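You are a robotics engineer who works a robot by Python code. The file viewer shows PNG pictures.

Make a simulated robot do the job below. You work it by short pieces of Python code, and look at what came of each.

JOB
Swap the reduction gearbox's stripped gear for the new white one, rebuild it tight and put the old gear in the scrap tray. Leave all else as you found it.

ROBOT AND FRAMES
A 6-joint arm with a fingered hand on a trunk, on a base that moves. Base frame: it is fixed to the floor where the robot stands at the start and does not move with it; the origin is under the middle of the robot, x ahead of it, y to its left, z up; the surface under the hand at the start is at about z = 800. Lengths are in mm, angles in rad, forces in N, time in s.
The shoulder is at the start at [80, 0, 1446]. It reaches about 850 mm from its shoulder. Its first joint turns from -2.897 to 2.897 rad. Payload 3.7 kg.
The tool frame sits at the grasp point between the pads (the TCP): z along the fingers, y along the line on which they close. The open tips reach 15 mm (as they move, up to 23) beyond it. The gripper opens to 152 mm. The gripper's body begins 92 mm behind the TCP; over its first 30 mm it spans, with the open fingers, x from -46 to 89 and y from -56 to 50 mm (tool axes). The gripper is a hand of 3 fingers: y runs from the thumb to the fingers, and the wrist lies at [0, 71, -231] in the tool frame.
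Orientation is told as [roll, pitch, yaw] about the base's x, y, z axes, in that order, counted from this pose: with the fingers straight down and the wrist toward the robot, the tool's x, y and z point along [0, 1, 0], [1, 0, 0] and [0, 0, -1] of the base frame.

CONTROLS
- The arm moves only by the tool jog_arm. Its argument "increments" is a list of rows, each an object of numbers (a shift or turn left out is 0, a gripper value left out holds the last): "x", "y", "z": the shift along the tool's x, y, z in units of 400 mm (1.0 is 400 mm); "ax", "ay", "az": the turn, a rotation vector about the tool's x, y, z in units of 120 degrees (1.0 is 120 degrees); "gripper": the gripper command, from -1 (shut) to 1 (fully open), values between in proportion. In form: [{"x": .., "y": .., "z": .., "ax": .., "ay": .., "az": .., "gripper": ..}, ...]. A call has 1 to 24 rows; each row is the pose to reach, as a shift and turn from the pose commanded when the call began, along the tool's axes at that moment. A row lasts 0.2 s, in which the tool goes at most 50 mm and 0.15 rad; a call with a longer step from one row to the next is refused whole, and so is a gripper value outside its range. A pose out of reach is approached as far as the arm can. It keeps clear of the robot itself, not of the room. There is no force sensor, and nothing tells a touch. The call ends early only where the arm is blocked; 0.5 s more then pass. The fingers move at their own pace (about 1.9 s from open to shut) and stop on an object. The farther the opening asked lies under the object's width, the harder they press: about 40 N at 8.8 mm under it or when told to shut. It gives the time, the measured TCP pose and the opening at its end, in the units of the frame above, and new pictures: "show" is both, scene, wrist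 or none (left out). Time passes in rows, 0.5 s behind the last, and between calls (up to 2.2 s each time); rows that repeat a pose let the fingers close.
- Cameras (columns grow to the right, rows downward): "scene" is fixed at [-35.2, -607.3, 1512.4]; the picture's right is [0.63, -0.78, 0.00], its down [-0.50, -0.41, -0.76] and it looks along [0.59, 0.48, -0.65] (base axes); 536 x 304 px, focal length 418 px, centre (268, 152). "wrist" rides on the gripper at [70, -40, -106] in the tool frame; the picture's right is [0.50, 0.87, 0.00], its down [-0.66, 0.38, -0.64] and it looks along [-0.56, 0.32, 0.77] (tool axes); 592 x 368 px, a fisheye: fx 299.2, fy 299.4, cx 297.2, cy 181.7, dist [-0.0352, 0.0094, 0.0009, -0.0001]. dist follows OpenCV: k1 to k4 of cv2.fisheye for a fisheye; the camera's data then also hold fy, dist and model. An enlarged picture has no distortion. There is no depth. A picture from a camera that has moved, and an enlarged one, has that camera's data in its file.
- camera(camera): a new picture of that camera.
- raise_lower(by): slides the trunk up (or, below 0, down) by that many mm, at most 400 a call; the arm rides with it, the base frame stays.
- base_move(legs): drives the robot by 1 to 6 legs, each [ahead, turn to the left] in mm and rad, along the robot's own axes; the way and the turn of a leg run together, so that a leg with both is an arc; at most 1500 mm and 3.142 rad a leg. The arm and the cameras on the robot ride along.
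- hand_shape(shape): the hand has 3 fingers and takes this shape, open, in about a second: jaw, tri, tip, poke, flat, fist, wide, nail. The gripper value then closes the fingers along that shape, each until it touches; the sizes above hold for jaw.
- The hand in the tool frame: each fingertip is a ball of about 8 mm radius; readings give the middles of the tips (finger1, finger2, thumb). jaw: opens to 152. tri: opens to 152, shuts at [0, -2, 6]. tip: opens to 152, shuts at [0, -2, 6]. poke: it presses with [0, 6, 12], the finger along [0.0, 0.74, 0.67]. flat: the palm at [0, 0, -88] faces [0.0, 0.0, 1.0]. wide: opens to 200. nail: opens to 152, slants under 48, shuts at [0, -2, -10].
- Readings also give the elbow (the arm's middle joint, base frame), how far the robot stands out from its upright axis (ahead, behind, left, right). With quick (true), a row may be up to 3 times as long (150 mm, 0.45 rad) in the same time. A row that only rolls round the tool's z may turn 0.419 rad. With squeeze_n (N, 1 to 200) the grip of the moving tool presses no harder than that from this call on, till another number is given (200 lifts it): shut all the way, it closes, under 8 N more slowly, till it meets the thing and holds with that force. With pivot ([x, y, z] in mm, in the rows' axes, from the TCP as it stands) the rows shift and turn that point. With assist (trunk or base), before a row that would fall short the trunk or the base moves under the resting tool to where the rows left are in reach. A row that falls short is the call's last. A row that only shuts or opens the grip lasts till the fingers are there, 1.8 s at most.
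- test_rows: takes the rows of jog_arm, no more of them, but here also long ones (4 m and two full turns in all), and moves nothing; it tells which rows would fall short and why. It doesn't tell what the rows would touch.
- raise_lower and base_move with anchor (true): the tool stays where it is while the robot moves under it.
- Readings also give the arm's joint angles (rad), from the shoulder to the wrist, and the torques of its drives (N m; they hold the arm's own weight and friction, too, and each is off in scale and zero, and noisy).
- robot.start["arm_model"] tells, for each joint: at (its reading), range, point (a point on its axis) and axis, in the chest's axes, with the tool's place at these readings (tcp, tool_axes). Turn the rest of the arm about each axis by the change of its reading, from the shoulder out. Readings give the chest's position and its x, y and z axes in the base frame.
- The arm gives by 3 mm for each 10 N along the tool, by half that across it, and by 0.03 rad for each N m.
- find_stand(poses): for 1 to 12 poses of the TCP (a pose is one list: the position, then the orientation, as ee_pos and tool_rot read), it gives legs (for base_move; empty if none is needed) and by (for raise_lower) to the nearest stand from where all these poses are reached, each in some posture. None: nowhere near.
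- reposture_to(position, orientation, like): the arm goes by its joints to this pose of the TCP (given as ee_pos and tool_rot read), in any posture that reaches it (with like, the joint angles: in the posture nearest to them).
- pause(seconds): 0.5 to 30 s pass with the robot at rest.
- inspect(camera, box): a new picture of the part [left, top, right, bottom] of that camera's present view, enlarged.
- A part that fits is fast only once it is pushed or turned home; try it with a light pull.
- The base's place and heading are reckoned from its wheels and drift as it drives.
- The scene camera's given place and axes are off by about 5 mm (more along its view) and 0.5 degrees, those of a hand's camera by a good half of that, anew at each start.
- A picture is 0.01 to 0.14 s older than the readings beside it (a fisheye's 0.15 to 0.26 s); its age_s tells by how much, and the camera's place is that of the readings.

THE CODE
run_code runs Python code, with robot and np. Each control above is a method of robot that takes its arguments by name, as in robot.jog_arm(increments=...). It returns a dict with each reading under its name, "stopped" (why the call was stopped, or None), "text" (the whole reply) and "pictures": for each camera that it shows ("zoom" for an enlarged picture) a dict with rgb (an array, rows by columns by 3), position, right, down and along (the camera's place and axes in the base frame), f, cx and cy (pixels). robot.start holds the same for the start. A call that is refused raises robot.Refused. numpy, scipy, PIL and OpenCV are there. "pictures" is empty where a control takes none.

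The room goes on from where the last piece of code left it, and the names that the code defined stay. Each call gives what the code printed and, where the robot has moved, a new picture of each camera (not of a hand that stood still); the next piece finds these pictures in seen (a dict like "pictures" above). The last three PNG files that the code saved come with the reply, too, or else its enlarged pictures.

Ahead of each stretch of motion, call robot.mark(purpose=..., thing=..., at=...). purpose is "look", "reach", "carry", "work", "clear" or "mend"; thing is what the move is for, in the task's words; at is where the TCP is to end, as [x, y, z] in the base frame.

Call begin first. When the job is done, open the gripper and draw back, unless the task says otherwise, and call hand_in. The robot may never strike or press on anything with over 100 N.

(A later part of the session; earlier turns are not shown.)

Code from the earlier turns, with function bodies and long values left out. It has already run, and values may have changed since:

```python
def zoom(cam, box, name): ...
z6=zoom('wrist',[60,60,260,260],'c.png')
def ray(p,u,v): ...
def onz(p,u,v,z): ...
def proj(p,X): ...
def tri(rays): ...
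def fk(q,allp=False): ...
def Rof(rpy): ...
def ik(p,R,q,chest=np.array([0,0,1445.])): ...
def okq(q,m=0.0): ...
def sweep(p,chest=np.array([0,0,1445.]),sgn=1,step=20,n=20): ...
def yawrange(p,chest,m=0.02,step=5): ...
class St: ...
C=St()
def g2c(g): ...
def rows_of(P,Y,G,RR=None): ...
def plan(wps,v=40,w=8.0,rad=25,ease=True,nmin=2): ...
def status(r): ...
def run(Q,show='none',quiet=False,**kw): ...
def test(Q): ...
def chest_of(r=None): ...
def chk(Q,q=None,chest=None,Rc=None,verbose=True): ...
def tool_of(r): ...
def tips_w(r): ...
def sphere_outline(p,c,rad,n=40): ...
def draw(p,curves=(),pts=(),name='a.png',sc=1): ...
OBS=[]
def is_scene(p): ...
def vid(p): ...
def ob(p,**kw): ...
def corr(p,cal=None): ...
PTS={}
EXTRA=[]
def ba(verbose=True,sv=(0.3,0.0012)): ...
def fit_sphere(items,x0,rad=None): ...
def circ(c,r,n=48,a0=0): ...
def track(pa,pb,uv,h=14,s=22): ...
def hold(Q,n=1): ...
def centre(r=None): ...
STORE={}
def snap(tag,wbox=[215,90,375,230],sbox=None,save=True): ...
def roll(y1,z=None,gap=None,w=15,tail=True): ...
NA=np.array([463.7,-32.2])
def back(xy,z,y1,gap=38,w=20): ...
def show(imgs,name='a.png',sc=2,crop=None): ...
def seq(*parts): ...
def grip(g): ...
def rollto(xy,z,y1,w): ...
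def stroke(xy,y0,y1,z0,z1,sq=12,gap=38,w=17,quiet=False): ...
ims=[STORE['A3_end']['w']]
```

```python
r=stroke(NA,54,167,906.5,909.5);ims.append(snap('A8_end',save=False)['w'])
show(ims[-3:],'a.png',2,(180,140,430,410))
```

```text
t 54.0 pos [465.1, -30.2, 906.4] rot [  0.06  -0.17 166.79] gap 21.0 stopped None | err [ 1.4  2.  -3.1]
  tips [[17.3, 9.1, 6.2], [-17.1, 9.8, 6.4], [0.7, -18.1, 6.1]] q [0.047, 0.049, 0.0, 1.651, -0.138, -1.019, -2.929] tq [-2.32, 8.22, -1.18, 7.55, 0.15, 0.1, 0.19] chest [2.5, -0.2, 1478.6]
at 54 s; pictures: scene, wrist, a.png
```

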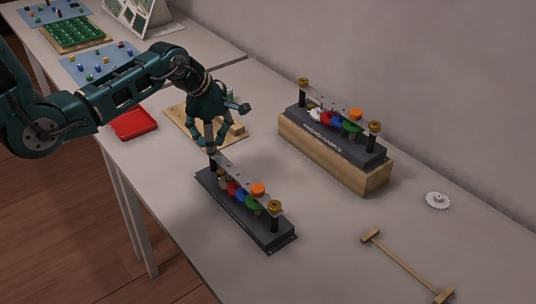

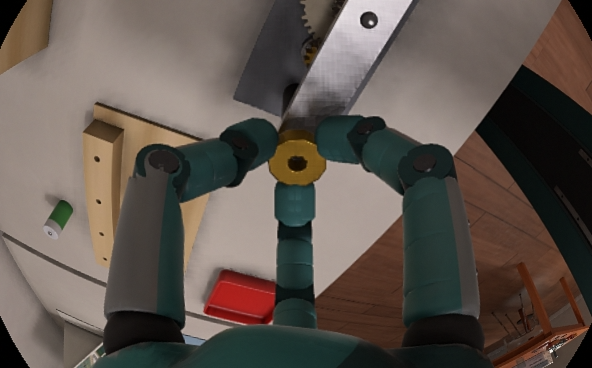

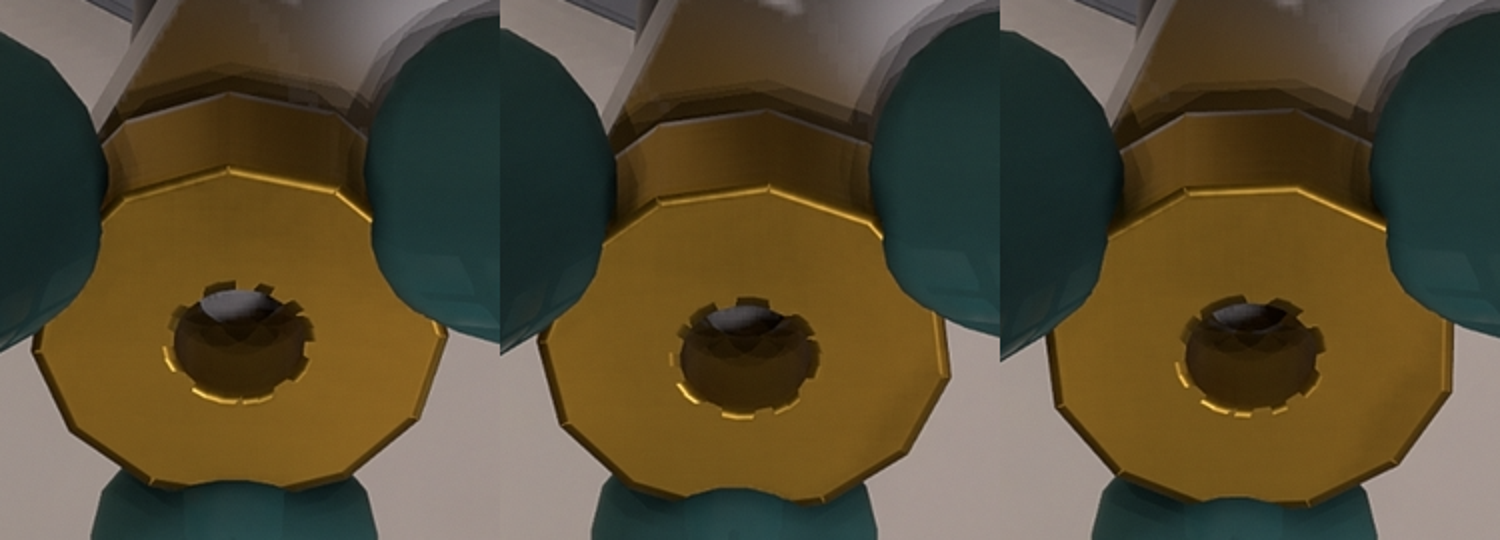

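```python
r=stroke(NA,54,167,907,909.8);ims.append(snap('A9_end',sbox=[175,125,245,165],save=False)['w'])
show(ims[-3:],'a.png',2,(180,140,430,410));show([STORE['A2_end']['s'],STORE['A9_end']['s']],'b.png',4,(190,100,360,260))
```

```text
t 59.9 pos [465.0, -32.5, 908.6] rot [  0.23  -0.11 167.13] gap 24.3 stopped None | err [ 1.3 -0.3 -1.2]
  tips [[15.4, 9.4, 6.0], [-17.1, 9.8, 6.4], [0.5, -18.5, 5.5]] q [0.051, 0.049, 0.0, 1.653, -0.134, -1.018, -2.937] tq [-2.68, 10.86, -1.46, 8.37, 0.39, 0.96, 0.36] chest [0.4, -0.1, 1479.6]
at 60 s; pictures: scene, wrist, a.png, b.png
```

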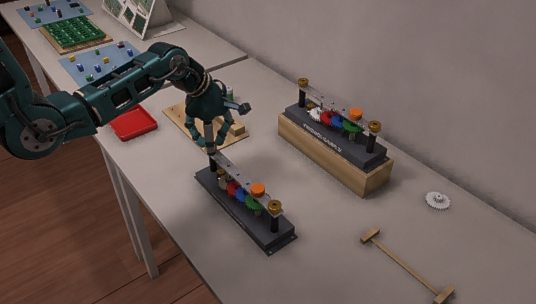

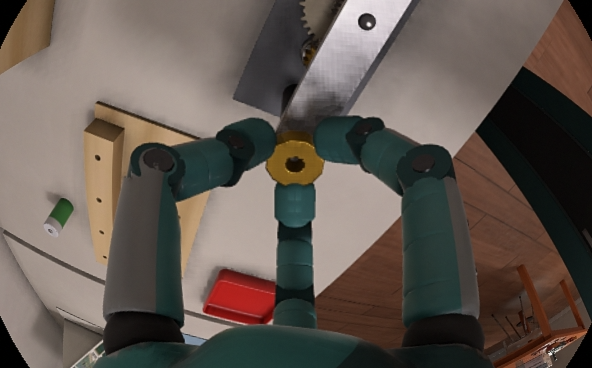

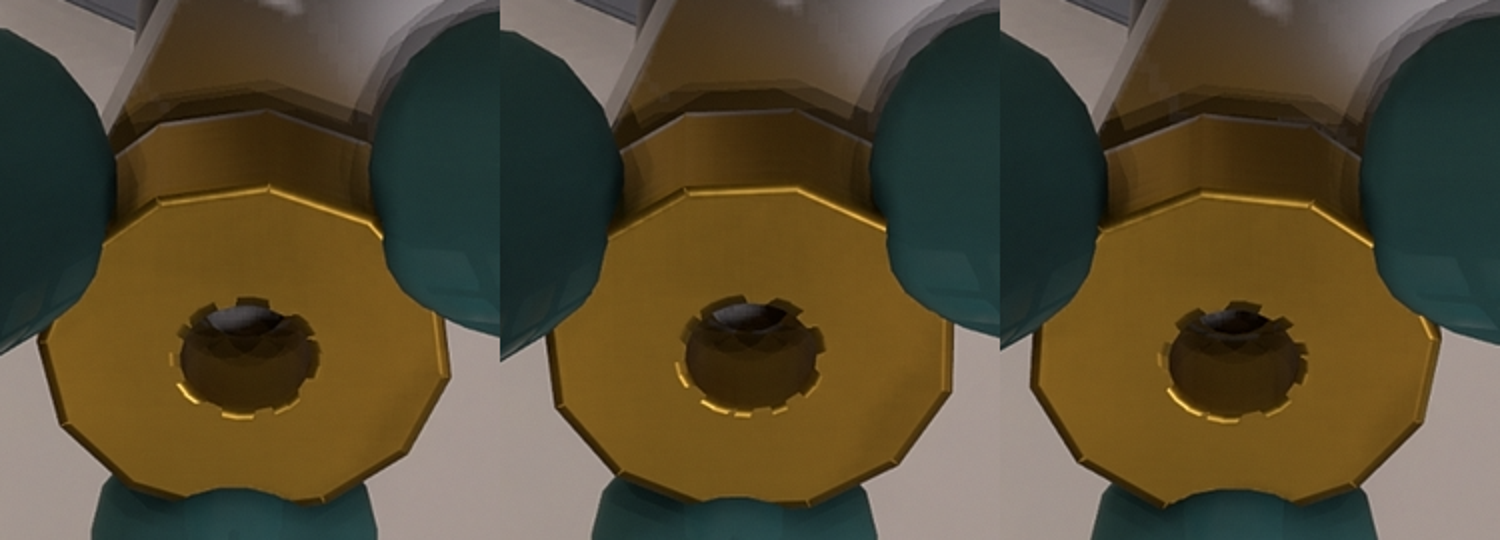

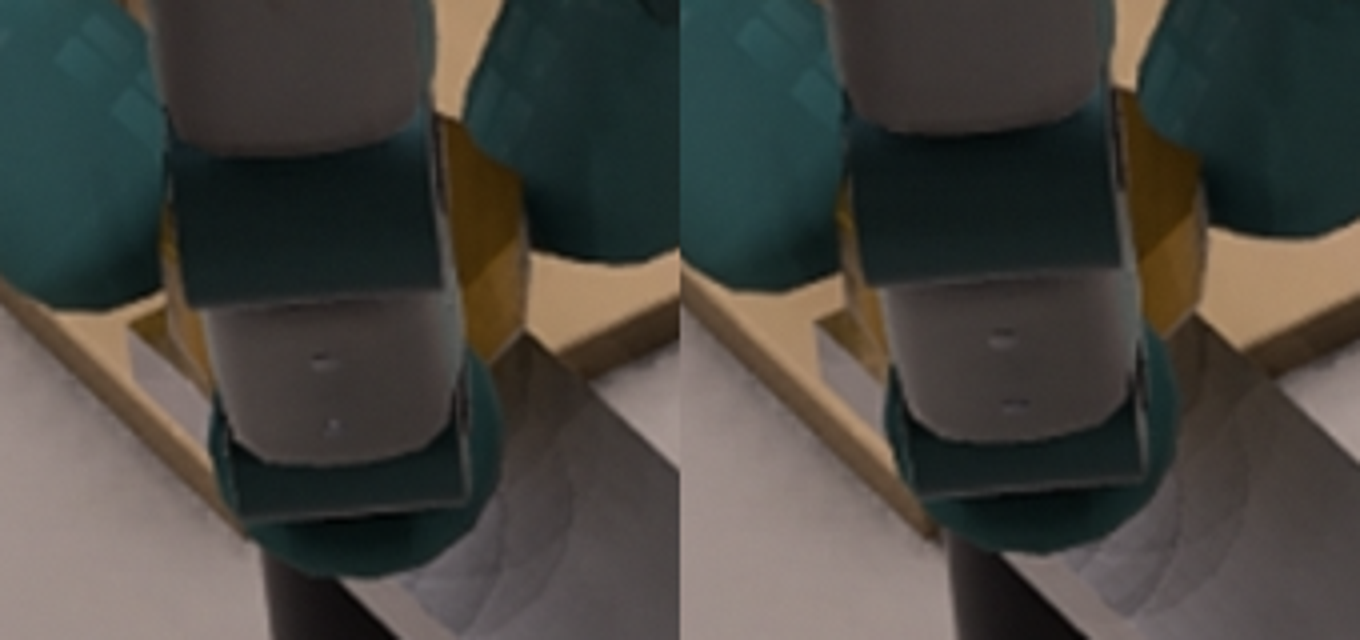

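```python
r=stroke(NA,54,167,907.3,910.3);ims.append(snap('A10_end',sbox=[175,125,245,165],save=False)['w'])
show(ims[-3:],'a.png',2,(180,140,430,410));show([STORE['A9_end']['s'],STORE['A10_end']['s']],'b.png',4,(190,100,360,260))
```

```text
t 65.8 pos [463.8, -30.9, 908.7] rot [  0.11  -0.23 166.79] gap 21.3 stopped None | err [ 0.1  1.3 -1.6]
  tips [[15.4, 9.4, 6.0], [-16.5, 8.4, 7.2], [-0.8, -19.1, 6.6]] q [0.047, 0.047, 0.0, 1.658, -0.138, -1.021, -2.93] tq [-2.06, 10.74, -1.41, 8.58, -0.06, 1.04, 0.16] chest [0.7, -0.6, 1478.5]
at 66 s; pictures: scene, wrist, a.png, b.png
```

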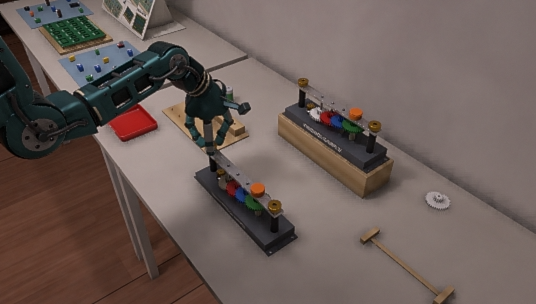

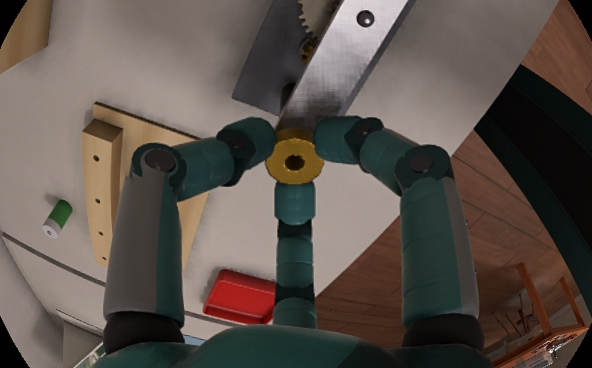

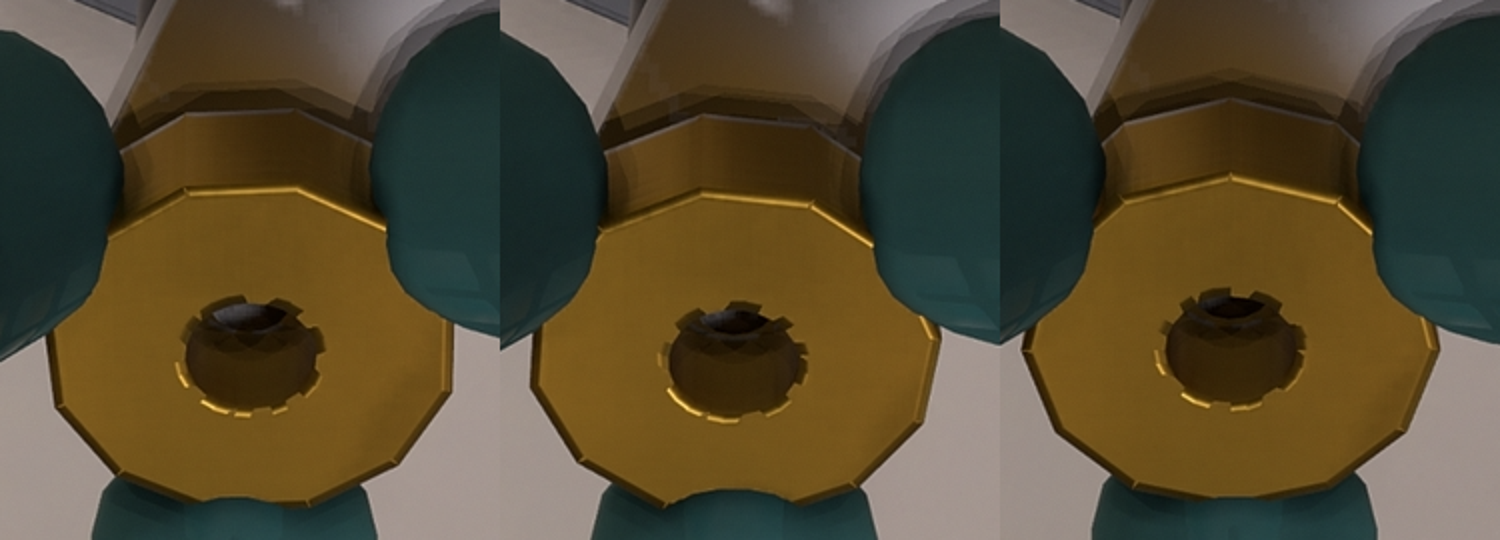

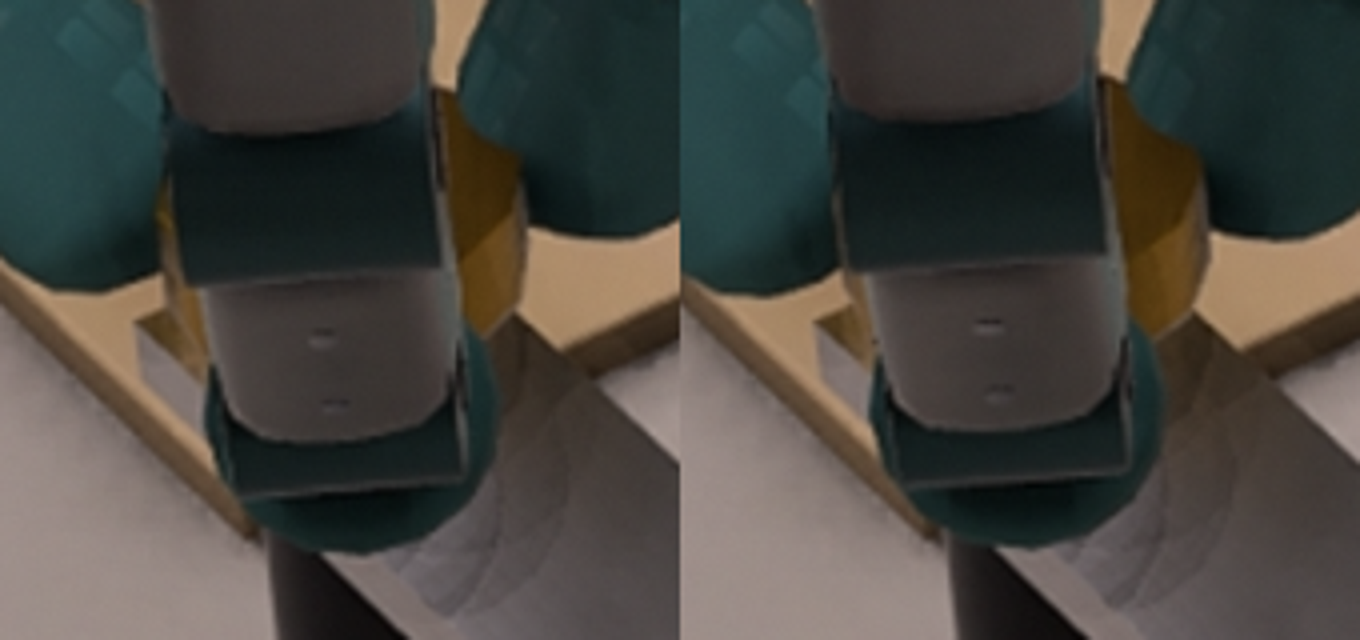

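```python
r=stroke(NA,54,167,907.6,910.8);ims.append(snap('A11_end',sbox=[175,125,245,165],save=False)['w'])
show(ims[-3:],'a.png',2,(180,140,430,410));show([STORE['A10_end']['s'],STORE['A11_end']['s']],'b.png',4,(190,100,360,260))
```

```text
t 71.7 pos [464.6, -31.6, 908.9] rot [  0.29   0.34 167.19] gap 22.0 stopped None | err [ 0.9  0.6 -1.9]
  tips [[16.3, 10.5, 6.1], [-16.4, 8.6, 6.4], [0.4, -18.1, 6.1]] q [0.049, 0.045, 0.0, 1.66, -0.136, -1.014, -2.937] tq [-1.54, 10.25, -1.14, 8.46, -0.32, 0.64, 0.11] chest [0.6, -0.4, 1478.5]
at 72 s; pictures: scene, wrist, a.png, b.png
```

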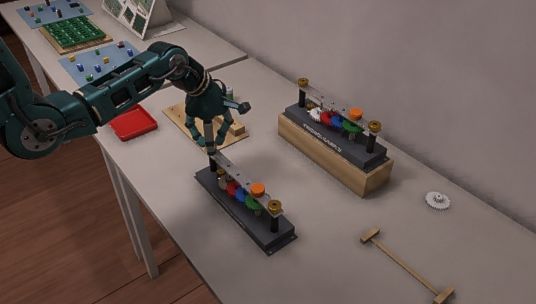

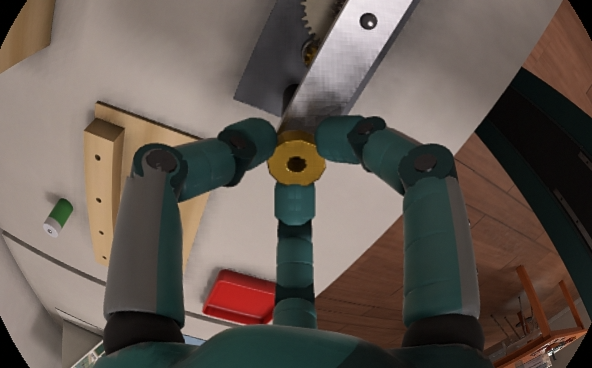

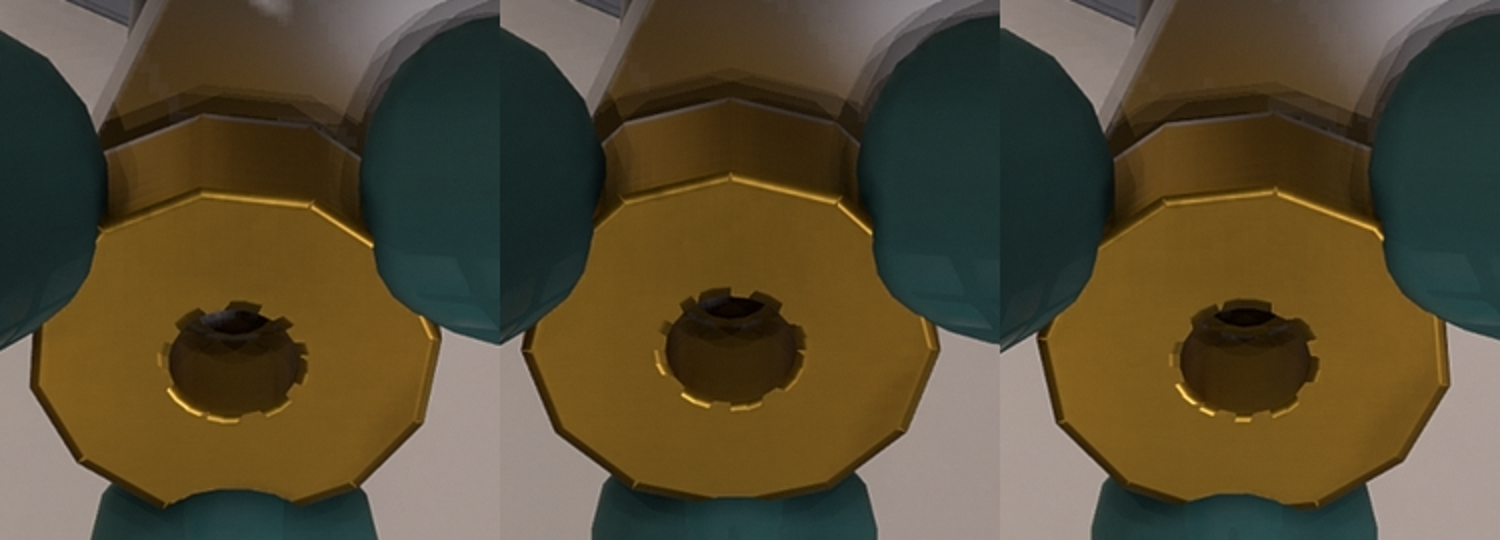

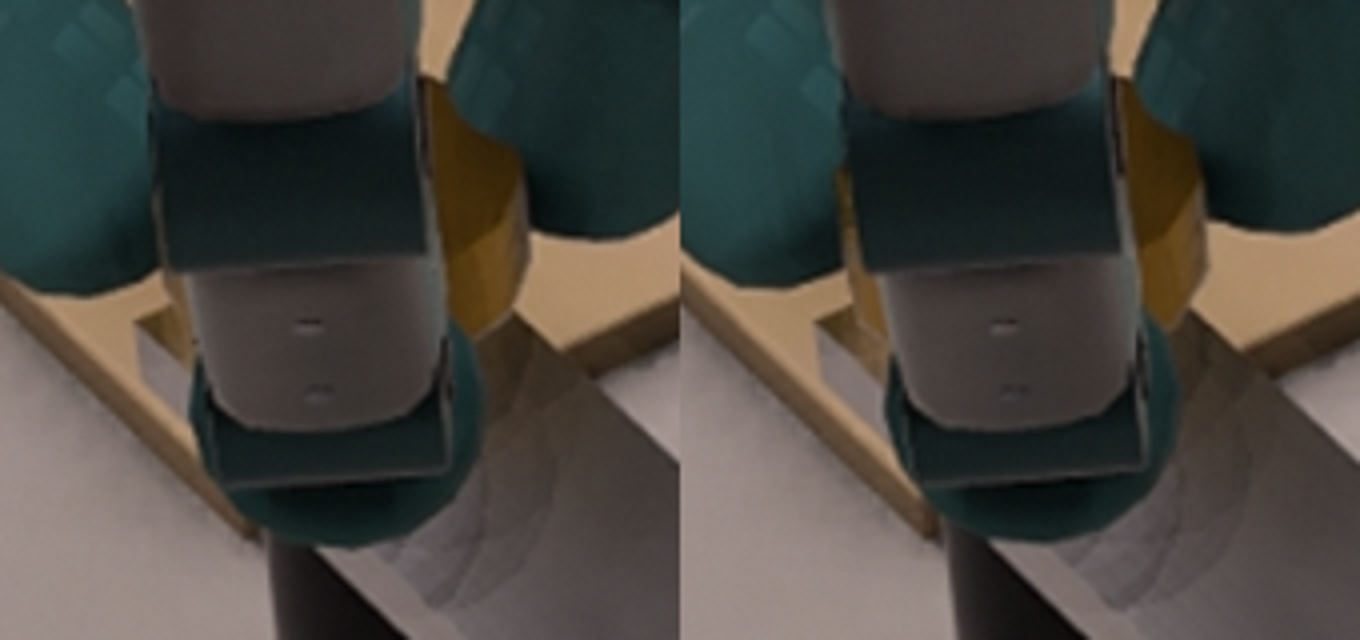

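```python
r=stroke(NA,54,167,908,911.2);ims.append(snap('A12_end',sbox=[175,125,245,165],save=False)['w'])
show(ims[-3:],'a.png',2,(180,140,430,410));show([STORE['A11_end']['s'],STORE['A12_end']['s']],'b.png',4,(190,100,360,260))
```

```text
t 77.6 pos [464.3, -31.1, 908.9] rot [  0.17   0.11 167.13] gap 24.5 stopped None | err [ 0.6  1.1 -2.3]
  tips [[16.9, 9.9, 4.8], [-16.6, 10.4, 5.3], [-0.3, -18.1, 5.3]] q [0.051, 0.044, 0.0, 1.662, -0.133, -1.016, -2.937] tq [-1.53, 9.66, -1.39, 7.91, -0.24, 0.46, 0.06] chest [1.1, -0.5, 1478.5]
at 78 s; pictures: scene, wrist, a.png, b.png
```

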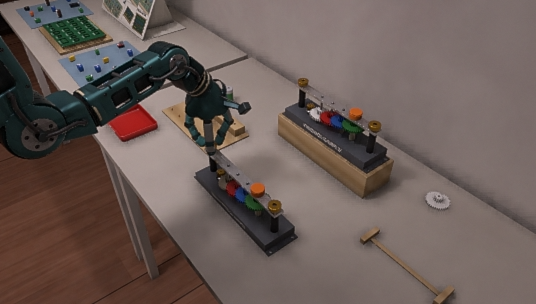

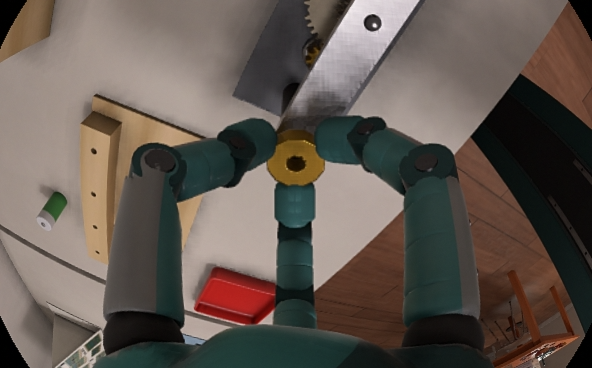

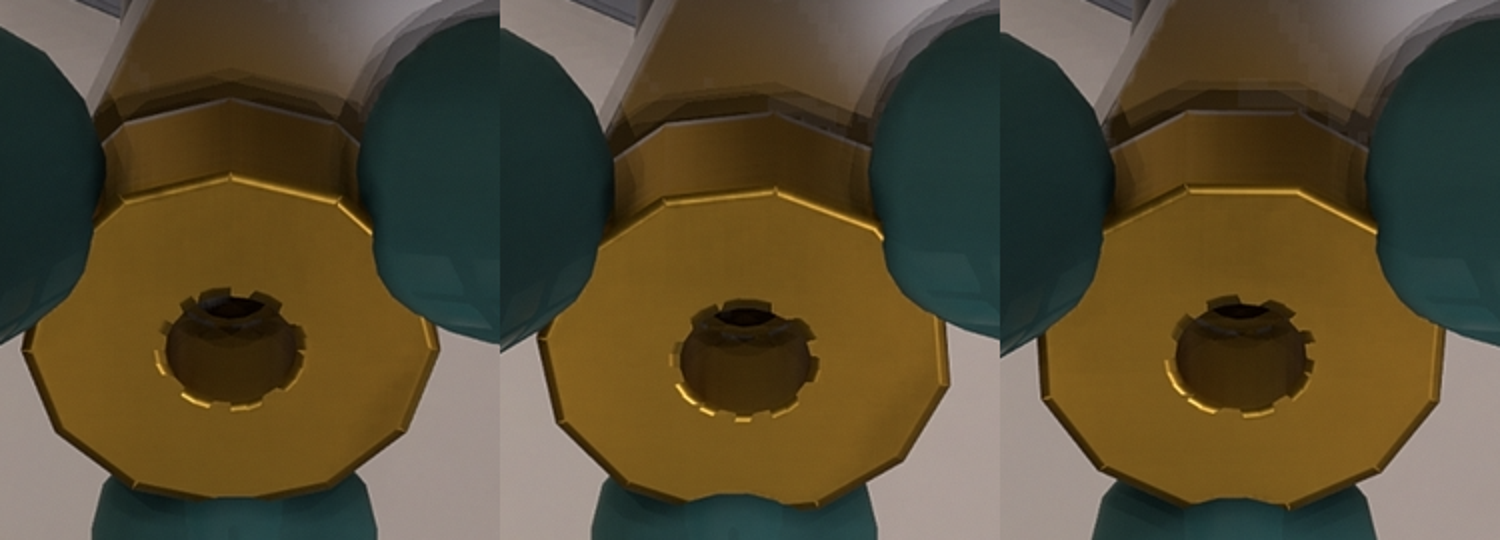

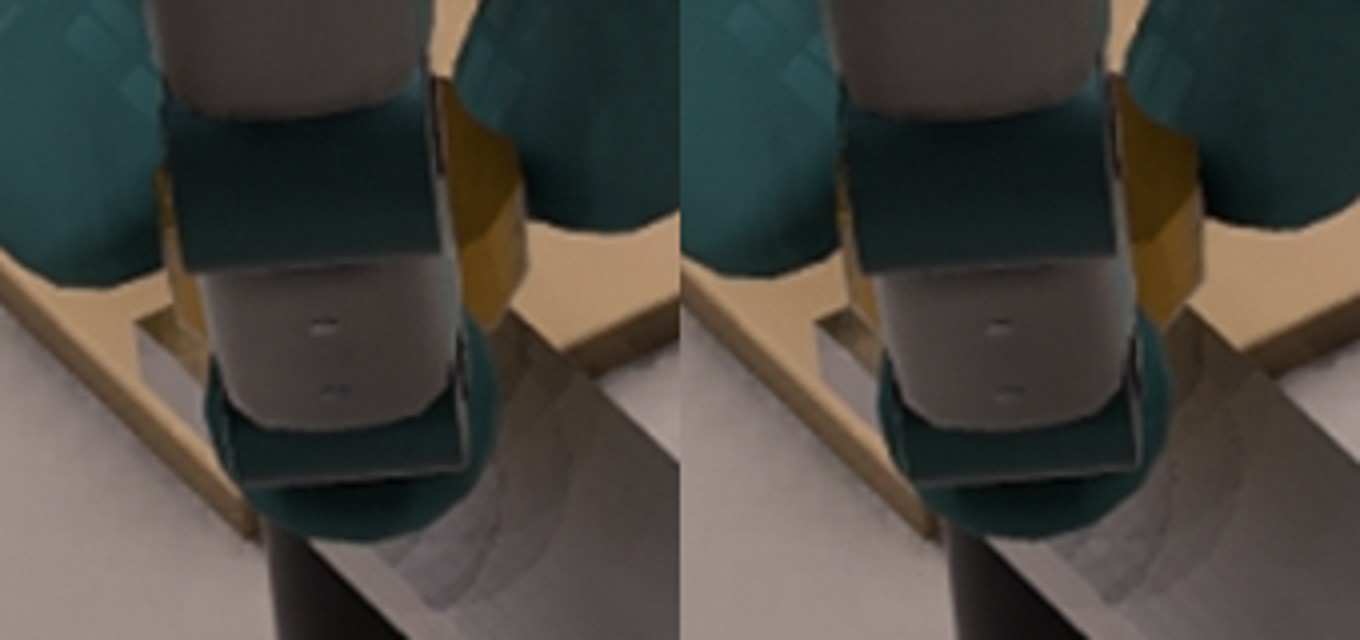

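```python
r=stroke(NA,54,167,908.3,911.6);ims.append(snap('A13_end',sbox=[175,125,245,165],save=False)['w'])
show(ims[-3:],'a.png',2,(180,140,430,410));show([STORE['A12_end']['s'],STORE['A13_end']['s']],'b.png',4,(190,100,360,260))
```

```text
t 83.0 pos [465.4, -32.0, 910.8] rot [  0.23   0.23 167.07] gap 21.6 stopped None | err [ 1.7  0.2 -0.8]
  tips [[16.4, 10.1, 6.1], [-16.7, 9.7, 6.1], [-0.4, -19.3, 5.7]] q [0.047, 0.045, 0.0, 1.665, -0.138, -1.019, -2.936] tq [-1.76, 8.34, -0.96, 7.59, -0.06, 0.35, 0.15] chest [0.8, -0.7, 1478.5]
at 83 s; pictures: scene, wrist, a.png, b.png
```

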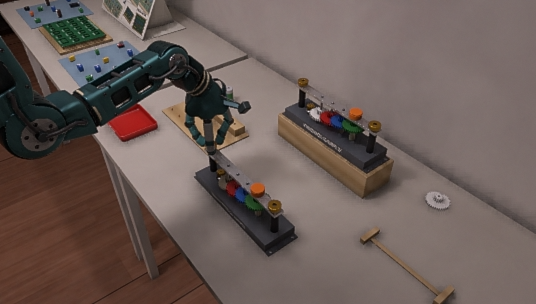

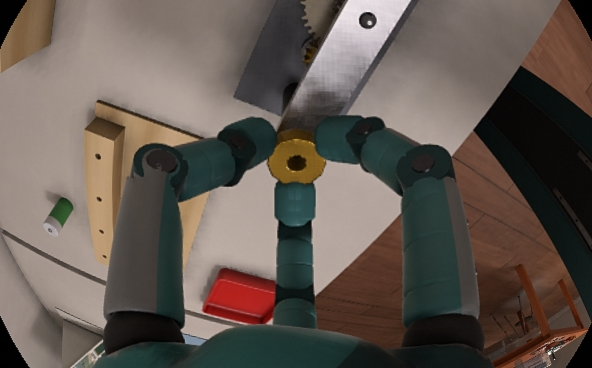

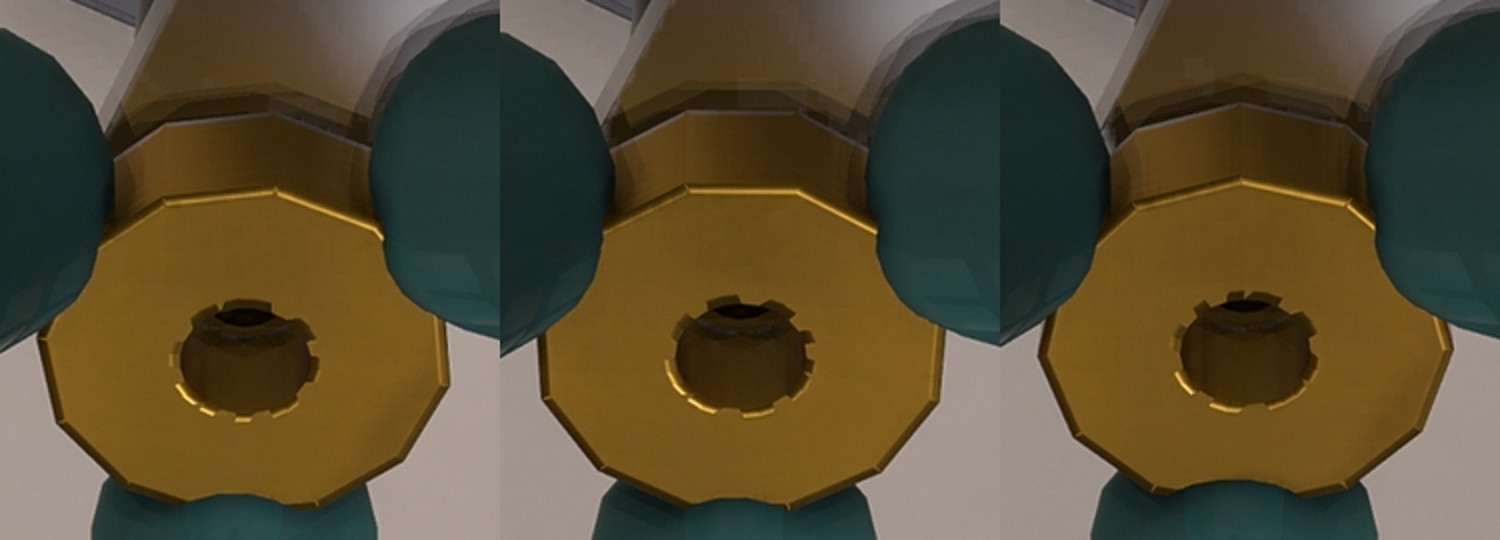

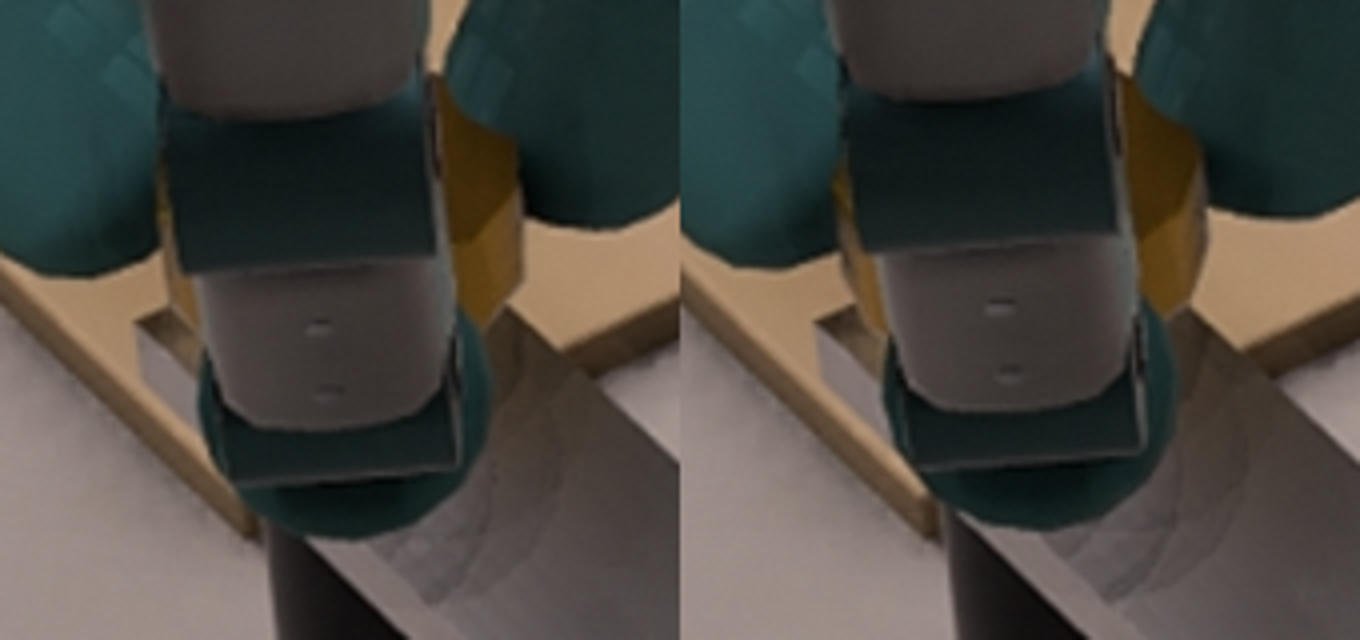

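```python
r=stroke(NA,54,167,908.2,911.8,sq=15);ims.append(snap('A14_end',sbox=[175,125,245,165],save=False)['w'])
show(ims[-3:],'a.png',2,(180,140,430,410));show([STORE['A13_end']['s'],STORE['A14_end']['s']],'b.png',4,(190,100,360,260))
```

```text
t 88.9 pos [464.1, -31.7, 912.8] rot [  0.11  -0.06 166.85] gap 23.4 stopped None | err [0.4 0.5 1. ]
  tips [[16.1, 9.0, 6.8], [-16.3, 8.7, 4.9], [0.1, -18.5, 4.7]] q [0.051, 0.051, 0.0, 1.667, -0.134, -1.033, -2.937] tq [-1.53, 8.37, -1.52, 6.57, 0.0, 0.53, 0.33] chest [0.2, 0.4, 1478.6]
at 89 s; pictures: scene, wrist, a.png, b.png
```

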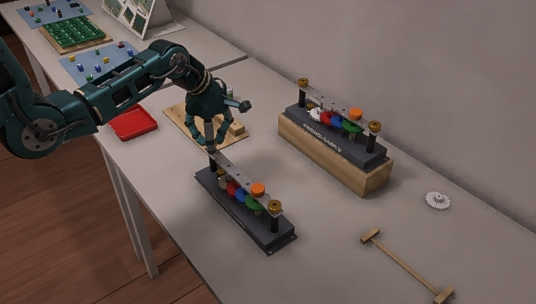

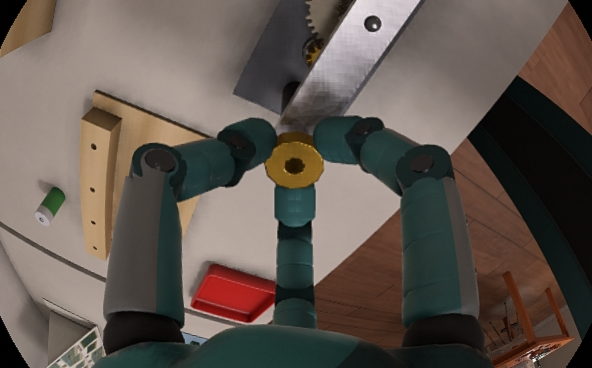

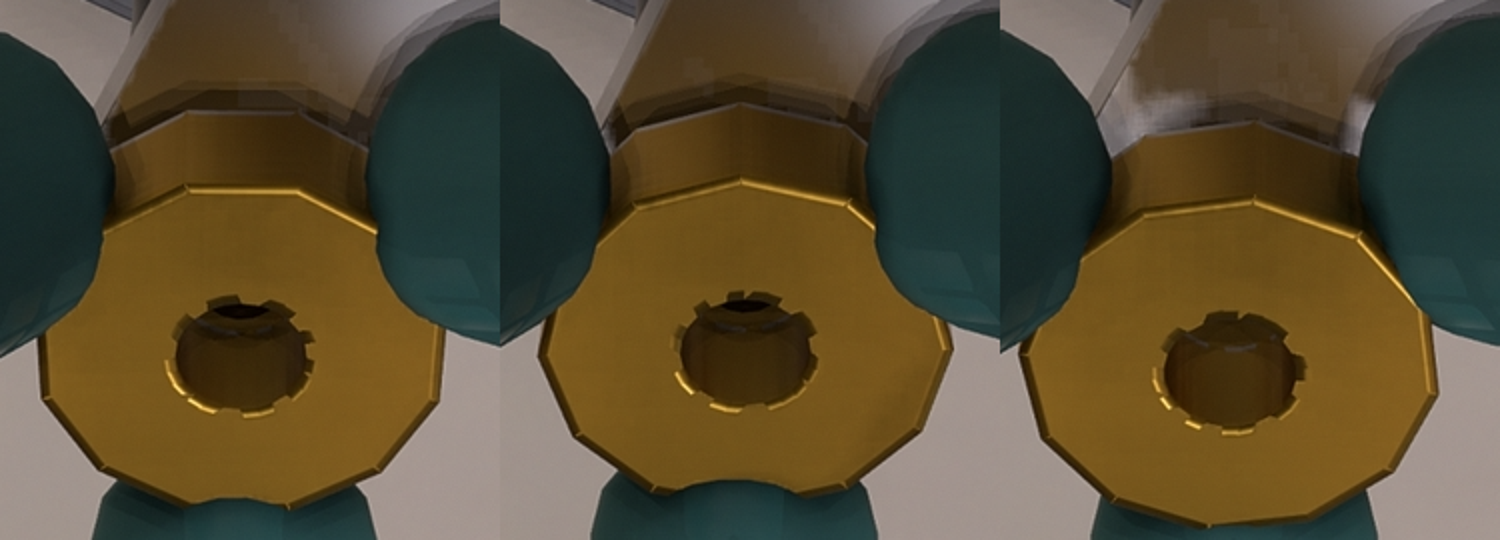

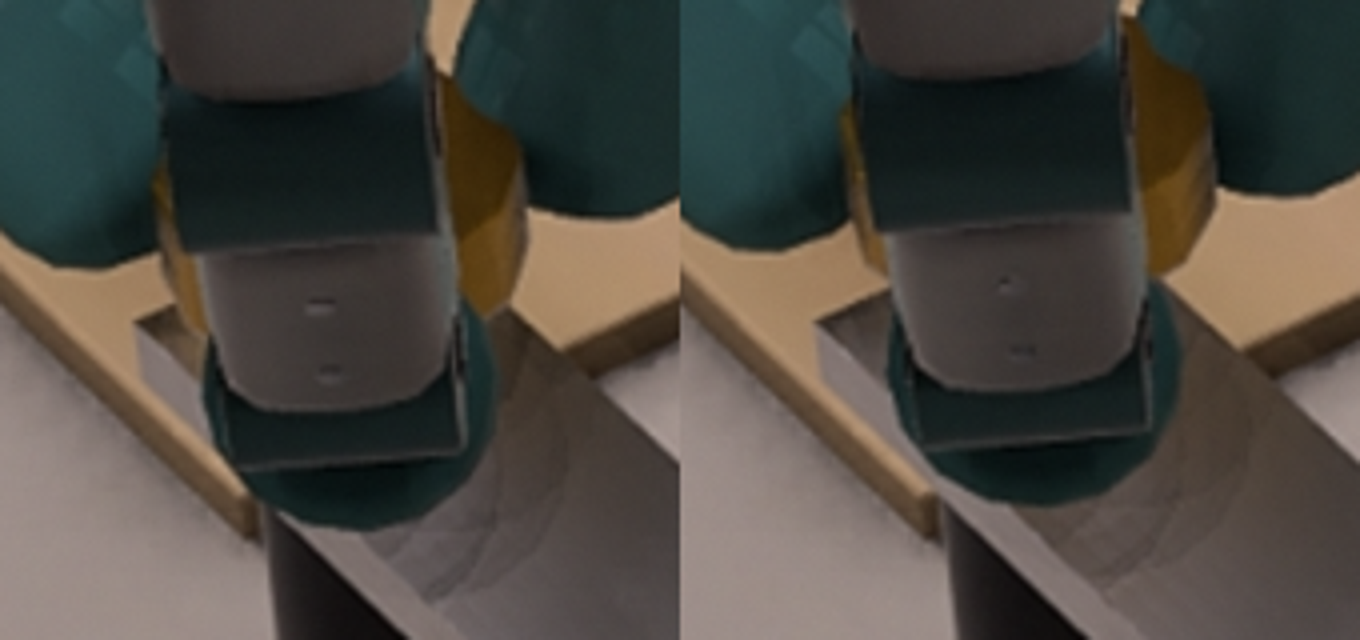

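```python
PEG0=np.array([539.7,54.6])
Q=hold(plan([(*NA,930,160,0),(525,40,915,140,0),(*PEG0,850,135,0)],v=35,w=8,rad=20),1)
print(chk(Q,verbose=False)[0],len(Q));print(Q)
robot.mark(purpose='carry',thing='left thumb nut to the parts board',at=[*PEG0,820])
r=run(Q)
d=snap('A_overpeg',wbox=[200,40,390,230],sbox=[175,110,255,170])
```

```text
True 8
[[463.82 -32.06 922.92 162.67   0.  ]
 [477.39 -16.08 926.65 155.53   0.  ]
 [497.55   7.66 921.72 148.96   0.  ]
 [517.58  31.22 915.84 142.42   0.  ]
 [530.19  45.15 892.07 138.24   0.  ]
 [536.98  51.9  862.02 135.92   0.  ]
 [539.7   54.6  850.   135.     0.  ]
 [539.7   54.6  850.   135.     0.  ]]
t 91.8 pos [538.6, 53.9, 849.4] rot [  0.34  -0.29 134.93] gap 23.1 stopped None | err [-1.1 -0.7 -0.6]
  tips [[16.1, 9.0, 6.8], [-17.1, 10.0, 6.6], [0.6, -18.9, 6.0]] q [-0.25, 0.464, 0.0, 0.817, -0.709, -1.014, -1.801] tq [-2.54, 13.74, -1.31, 5.6, -0.34, 0.09, 0.27] chest [0.2, 0.6, 1478.6]
at 92 s; pictures: scene, wrist, a.png, b.png
```

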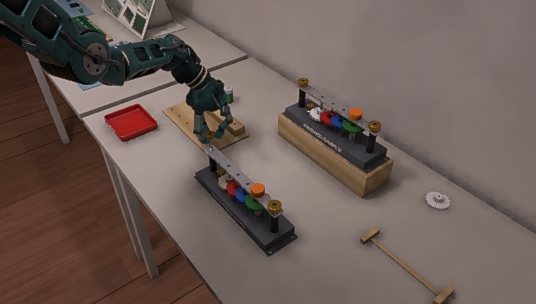

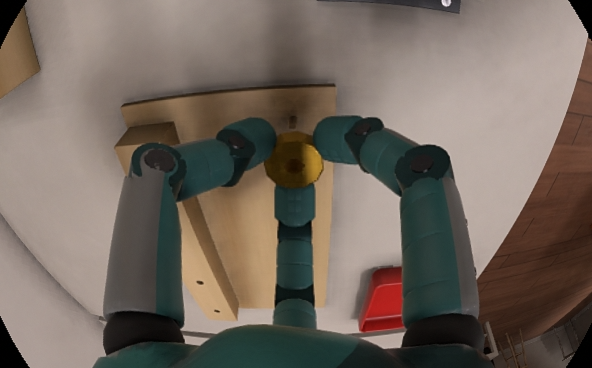

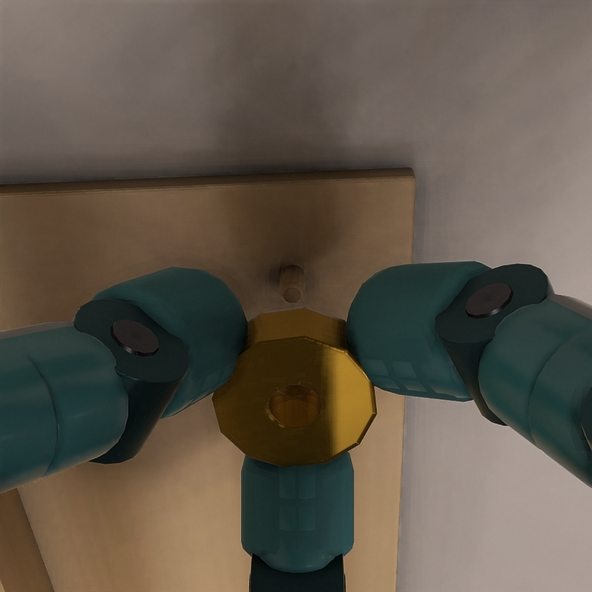

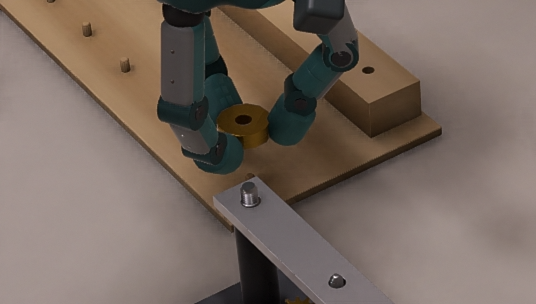

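```python
w=d['w'];s=d['s']
show([w],'a.png',3,(190,150,430,480));show([s],'b.png',4,(190,80,330,240))
zk=zoom('wrist',[100,0,480,340],'c.png')
```

```text
at 92 s; pictures: a.png, b.png, c.png
```

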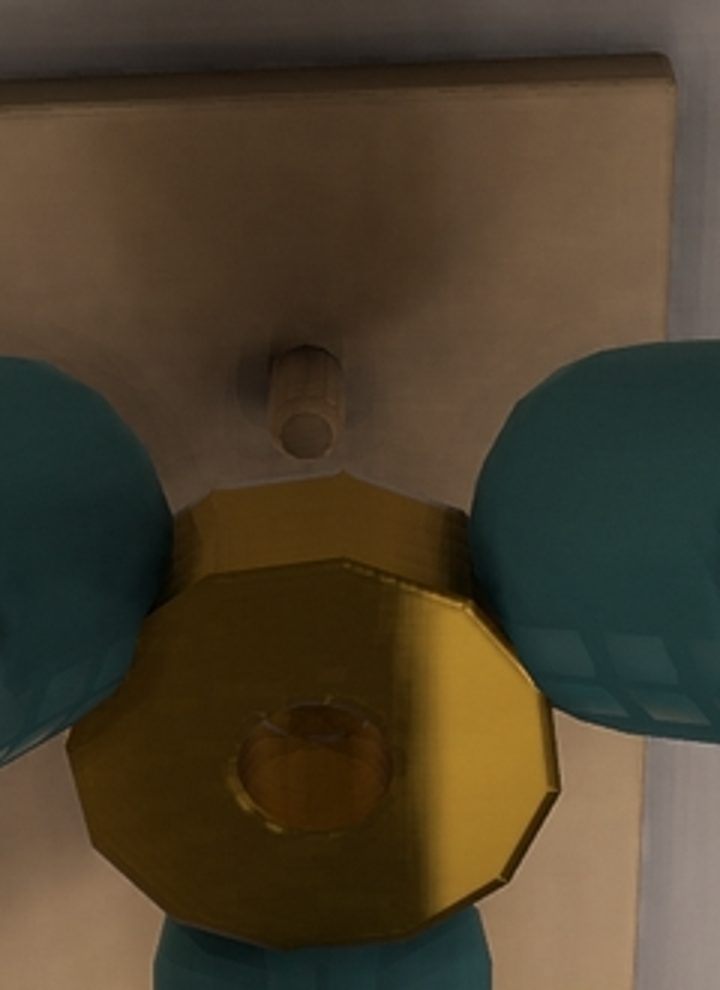

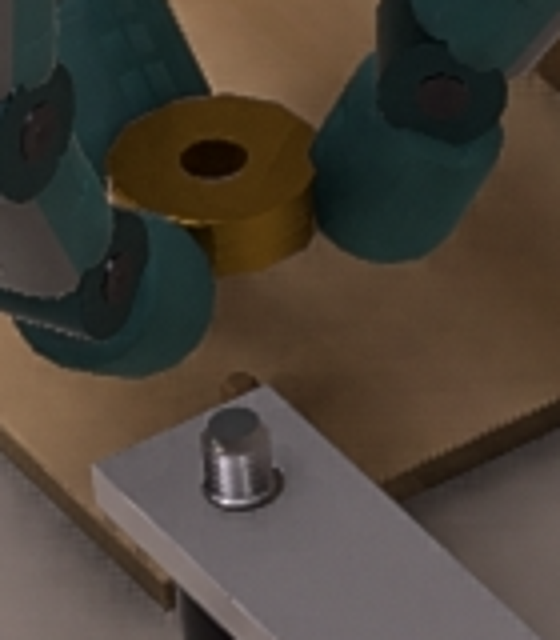

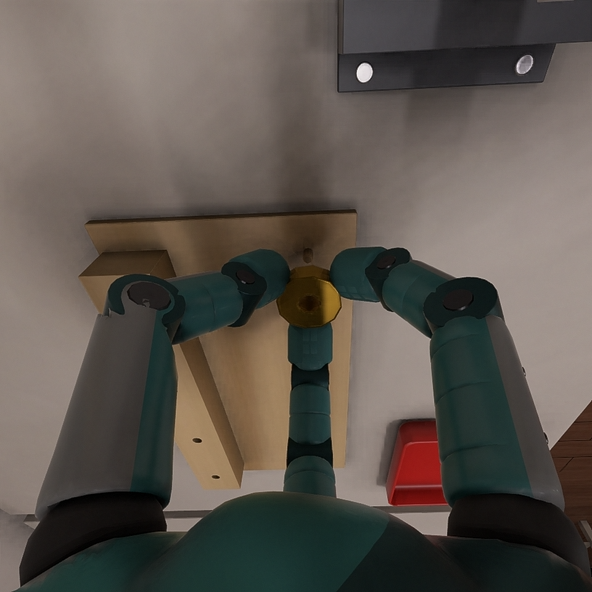

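```python
def cr(u,v,x0,y0,sc): return ((u+.5)/sc-.5+x0,(v+.5)/sc-.5+y0)
ob(w,heldA=cr(314,767,190,150,3),peg0=cr(306,434,190,150,3),rk0=cr(677,84,190,150,3))
ob(s,heldA=cr(214,158,190,80,4),h0=(368,70),peg1=(125,60),peg2=(86,26),plA1=(*cr(93,466,190,80,4),1.5))
ob(zk,scrR=(365,72),scrL=(524,64),cornR=(338,92),cornL=(543,82),h2=(197,440),h3=(215,477))
ob(z6,scrR=(507,269))
rA=C.last
def on_axis(name,r,sd=0.4):
    p,R=tool_of(r)
    return lambda P:(R.T@(P[name]-p))[:2]/sd
EXTRA[:]=[on_axis('heldA',rA),lambda P:np.array([P[n][2]-P['peg0'][2] for n in ('peg1','peg2','peg3','peg5')])/0.3,lambda P:np.array([P[n][2]-P['h0'][2] for n in ('h1','h2','h3')])/0.3,
  lambda P:np.array([P['s1'][2]-P['s2'][2],P['s3'][2]-P['s2'][2],P['scrR'][2]-P['scrL'][2],P['cornR'][2]-P['cornL'][2]])/0.3]
OBS[:]=[o for o in OBS if o[1]!='rk2']
ba(sv=(0.5,0.003))
p,R=tool_of(rA);print('held in tool',R.T@(PTS['heldA']-p))
wc=corr(w)
print('peg from this view',onz(wc,*cr(306,434,190,150,3),PTS['peg0'][2]),'held',PTS['heldA'])
for z in (797,798,799,800): print(z,onz(wc,*cr(306,346,190,150,3),z))
```

```text
S [-3.1  -0.01  1.84] [ 0.28  0.13 -0.08] W [ 0.88 -1.06 -2.47] [-0.06  0.01 -0.05] sdW [0.69 1.61 2.06] [0.15 0.17 0.19] cost 616.0757652989014
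bot [734.3  172.25 847.48] [1.92 1.21 3.03]
cornL [432.12   9.33 799.48] [0.64 0.64 2.67]
cornR [509.59  -8.12 799.41] [0.56 0.65 2.69]
h0 [631.18  53.14 827.67] [0.88 0.75 2.83]
h1 [644.47 112.11 827.72] [1.   0.82 2.84]
h2 [657.25 170.17 827.67] [1.08 0.96 2.84]
h3 [670.68 228.27 827.66] [1.26 1.17 2.85]
heldA [538.89  53.92 848.77] [0.35 0.39 2.66]
nutA [464.14 -30.35 899.72] [0.67 0.61 2.57]
peg0 [539.77  54.55 810.57] [0.45 0.54 2.73]
peg1 [549.06  97.35 810.57] [0.62 0.69 2.74]
peg2 [558.83 140.42 810.66] [0.73 0.79 2.74]
peg3 [568.58 181.76 810.61] [0.9  0.91 2.75]
peg5 [588.23 268.77 810.46] [1.07 1.25 2.76]
pin [456.23 -64.68 843.06] [0.76 0.73 2.73]
plA1 [455.52 -14.24 886.72] [0.82 0.67 2.71]
rk0 [511.29  40.86 802.7 ] [0.46 0.71 2.93]
rk1 [571.19 295.66 798.22] [1.31 1.88 3.35]
s1 [448.23 -99.66 888.46] [0.86 0.87 2.65]
s2 [ 440.26 -135.2   888.46] [0.9  1.   2.65]
s3 [ 432.03 -170.42  888.48] [1.06 1.22 2.65]
scrL [440.5    1.53 802.17] [0.62 0.63 2.67]
scrR [498.87 -11.94 802.17] [0.56 0.66 2.68]
res ('peg1', 'S', array([80.32, 74.77]))
res ('peg2', 'S', array([77.18, 69.62]))
held in tool [-0.22 -0.2   0.63]
peg from this view [539.77  54.7  810.57] held [538.89  53.92 848.77]
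797 [539.97  55.23 797.  ]
798 [539.83  54.73 798.  ]
799 [539.68  54.23 799.  ]
800 [539.54  53.73 800.  ]
at 92 s; pictures: none, as the robot has not moved
```

```python
OBS[:]=[(p_,({'peg1':'peg2','peg2':'peg3'}.get(n,n) if p_ is s else n),uv,sg) for p_,n,uv,sg in OBS]
ba(sv=(0.5,0.003))
p,R=tool_of(rA);print('held in tool',R.T@(PTS['heldA']-p))
```

```text
S [-3.55 -0.33  2.43] [ 0.26  0.15 -0.1 ] W [ 0.93 -1.14 -2.49] [-0.06 -0.01 -0.07] sdW [0.69 1.62 2.07] [0.15 0.17 0.19] cost 302.3338196141306
bot [734.51 172.35 847.19] [1.92 1.22 3.04]
cornL [432.07   9.21 799.36] [0.64 0.64 2.68]
cornR [509.57  -8.22 799.29] [0.56 0.66 2.7 ]
h0 [631.25  53.21 827.45] [0.88 0.76 2.85]
h1 [644.55 112.11 827.5 ] [1.   0.82 2.85]
h2 [657.32 170.21 827.45] [1.08 0.96 2.85]
h3 [670.74 228.35 827.42] [1.26 1.18 2.87]
heldA [538.87  53.91 848.6 ] [0.35 0.38 2.67]
nutA [464.07 -30.41 899.72] [0.67 0.61 2.58]
peg0 [539.71  54.43 810.54] [0.45 0.54 2.75]
peg1 [549.02  96.9  810.41] [0.62 0.69 2.75]
peg2 [558.76 140.32 810.6 ] [0.73 0.79 2.76]
peg3 [568.3  182.49 810.8 ] [0.98 0.97 2.77]
peg5 [588.16 268.75 810.41] [1.08 1.25 2.77]
pin [456.14 -64.76 843.19] [0.77 0.73 2.74]
plA1 [455.42 -14.33 886.76] [0.82 0.67 2.71]
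rk0 [511.26  40.79 802.53] [0.46 0.71 2.94]
rk1 [571.32 295.98 797.7 ] [1.32 1.89 3.38]
s1 [448.12 -99.69 888.62] [0.86 0.87 2.66]
s2 [ 440.17 -135.2   888.62] [0.9  1.   2.66]
s3 [ 431.95 -170.41  888.64] [1.07 1.22 2.66]
scrL [440.46   1.41 802.05] [0.63 0.63 2.68]
scrR [498.84 -12.04 802.05] [0.56 0.66 2.7 ]
res ('peg2', 'S', array([38.13, 35.57]))
res ('peg3', 'S', array([37.62, 32.74]))
held in tool [-0.2  -0.19  0.79]
at 92 s; pictures: none, as the robot has not moved
```

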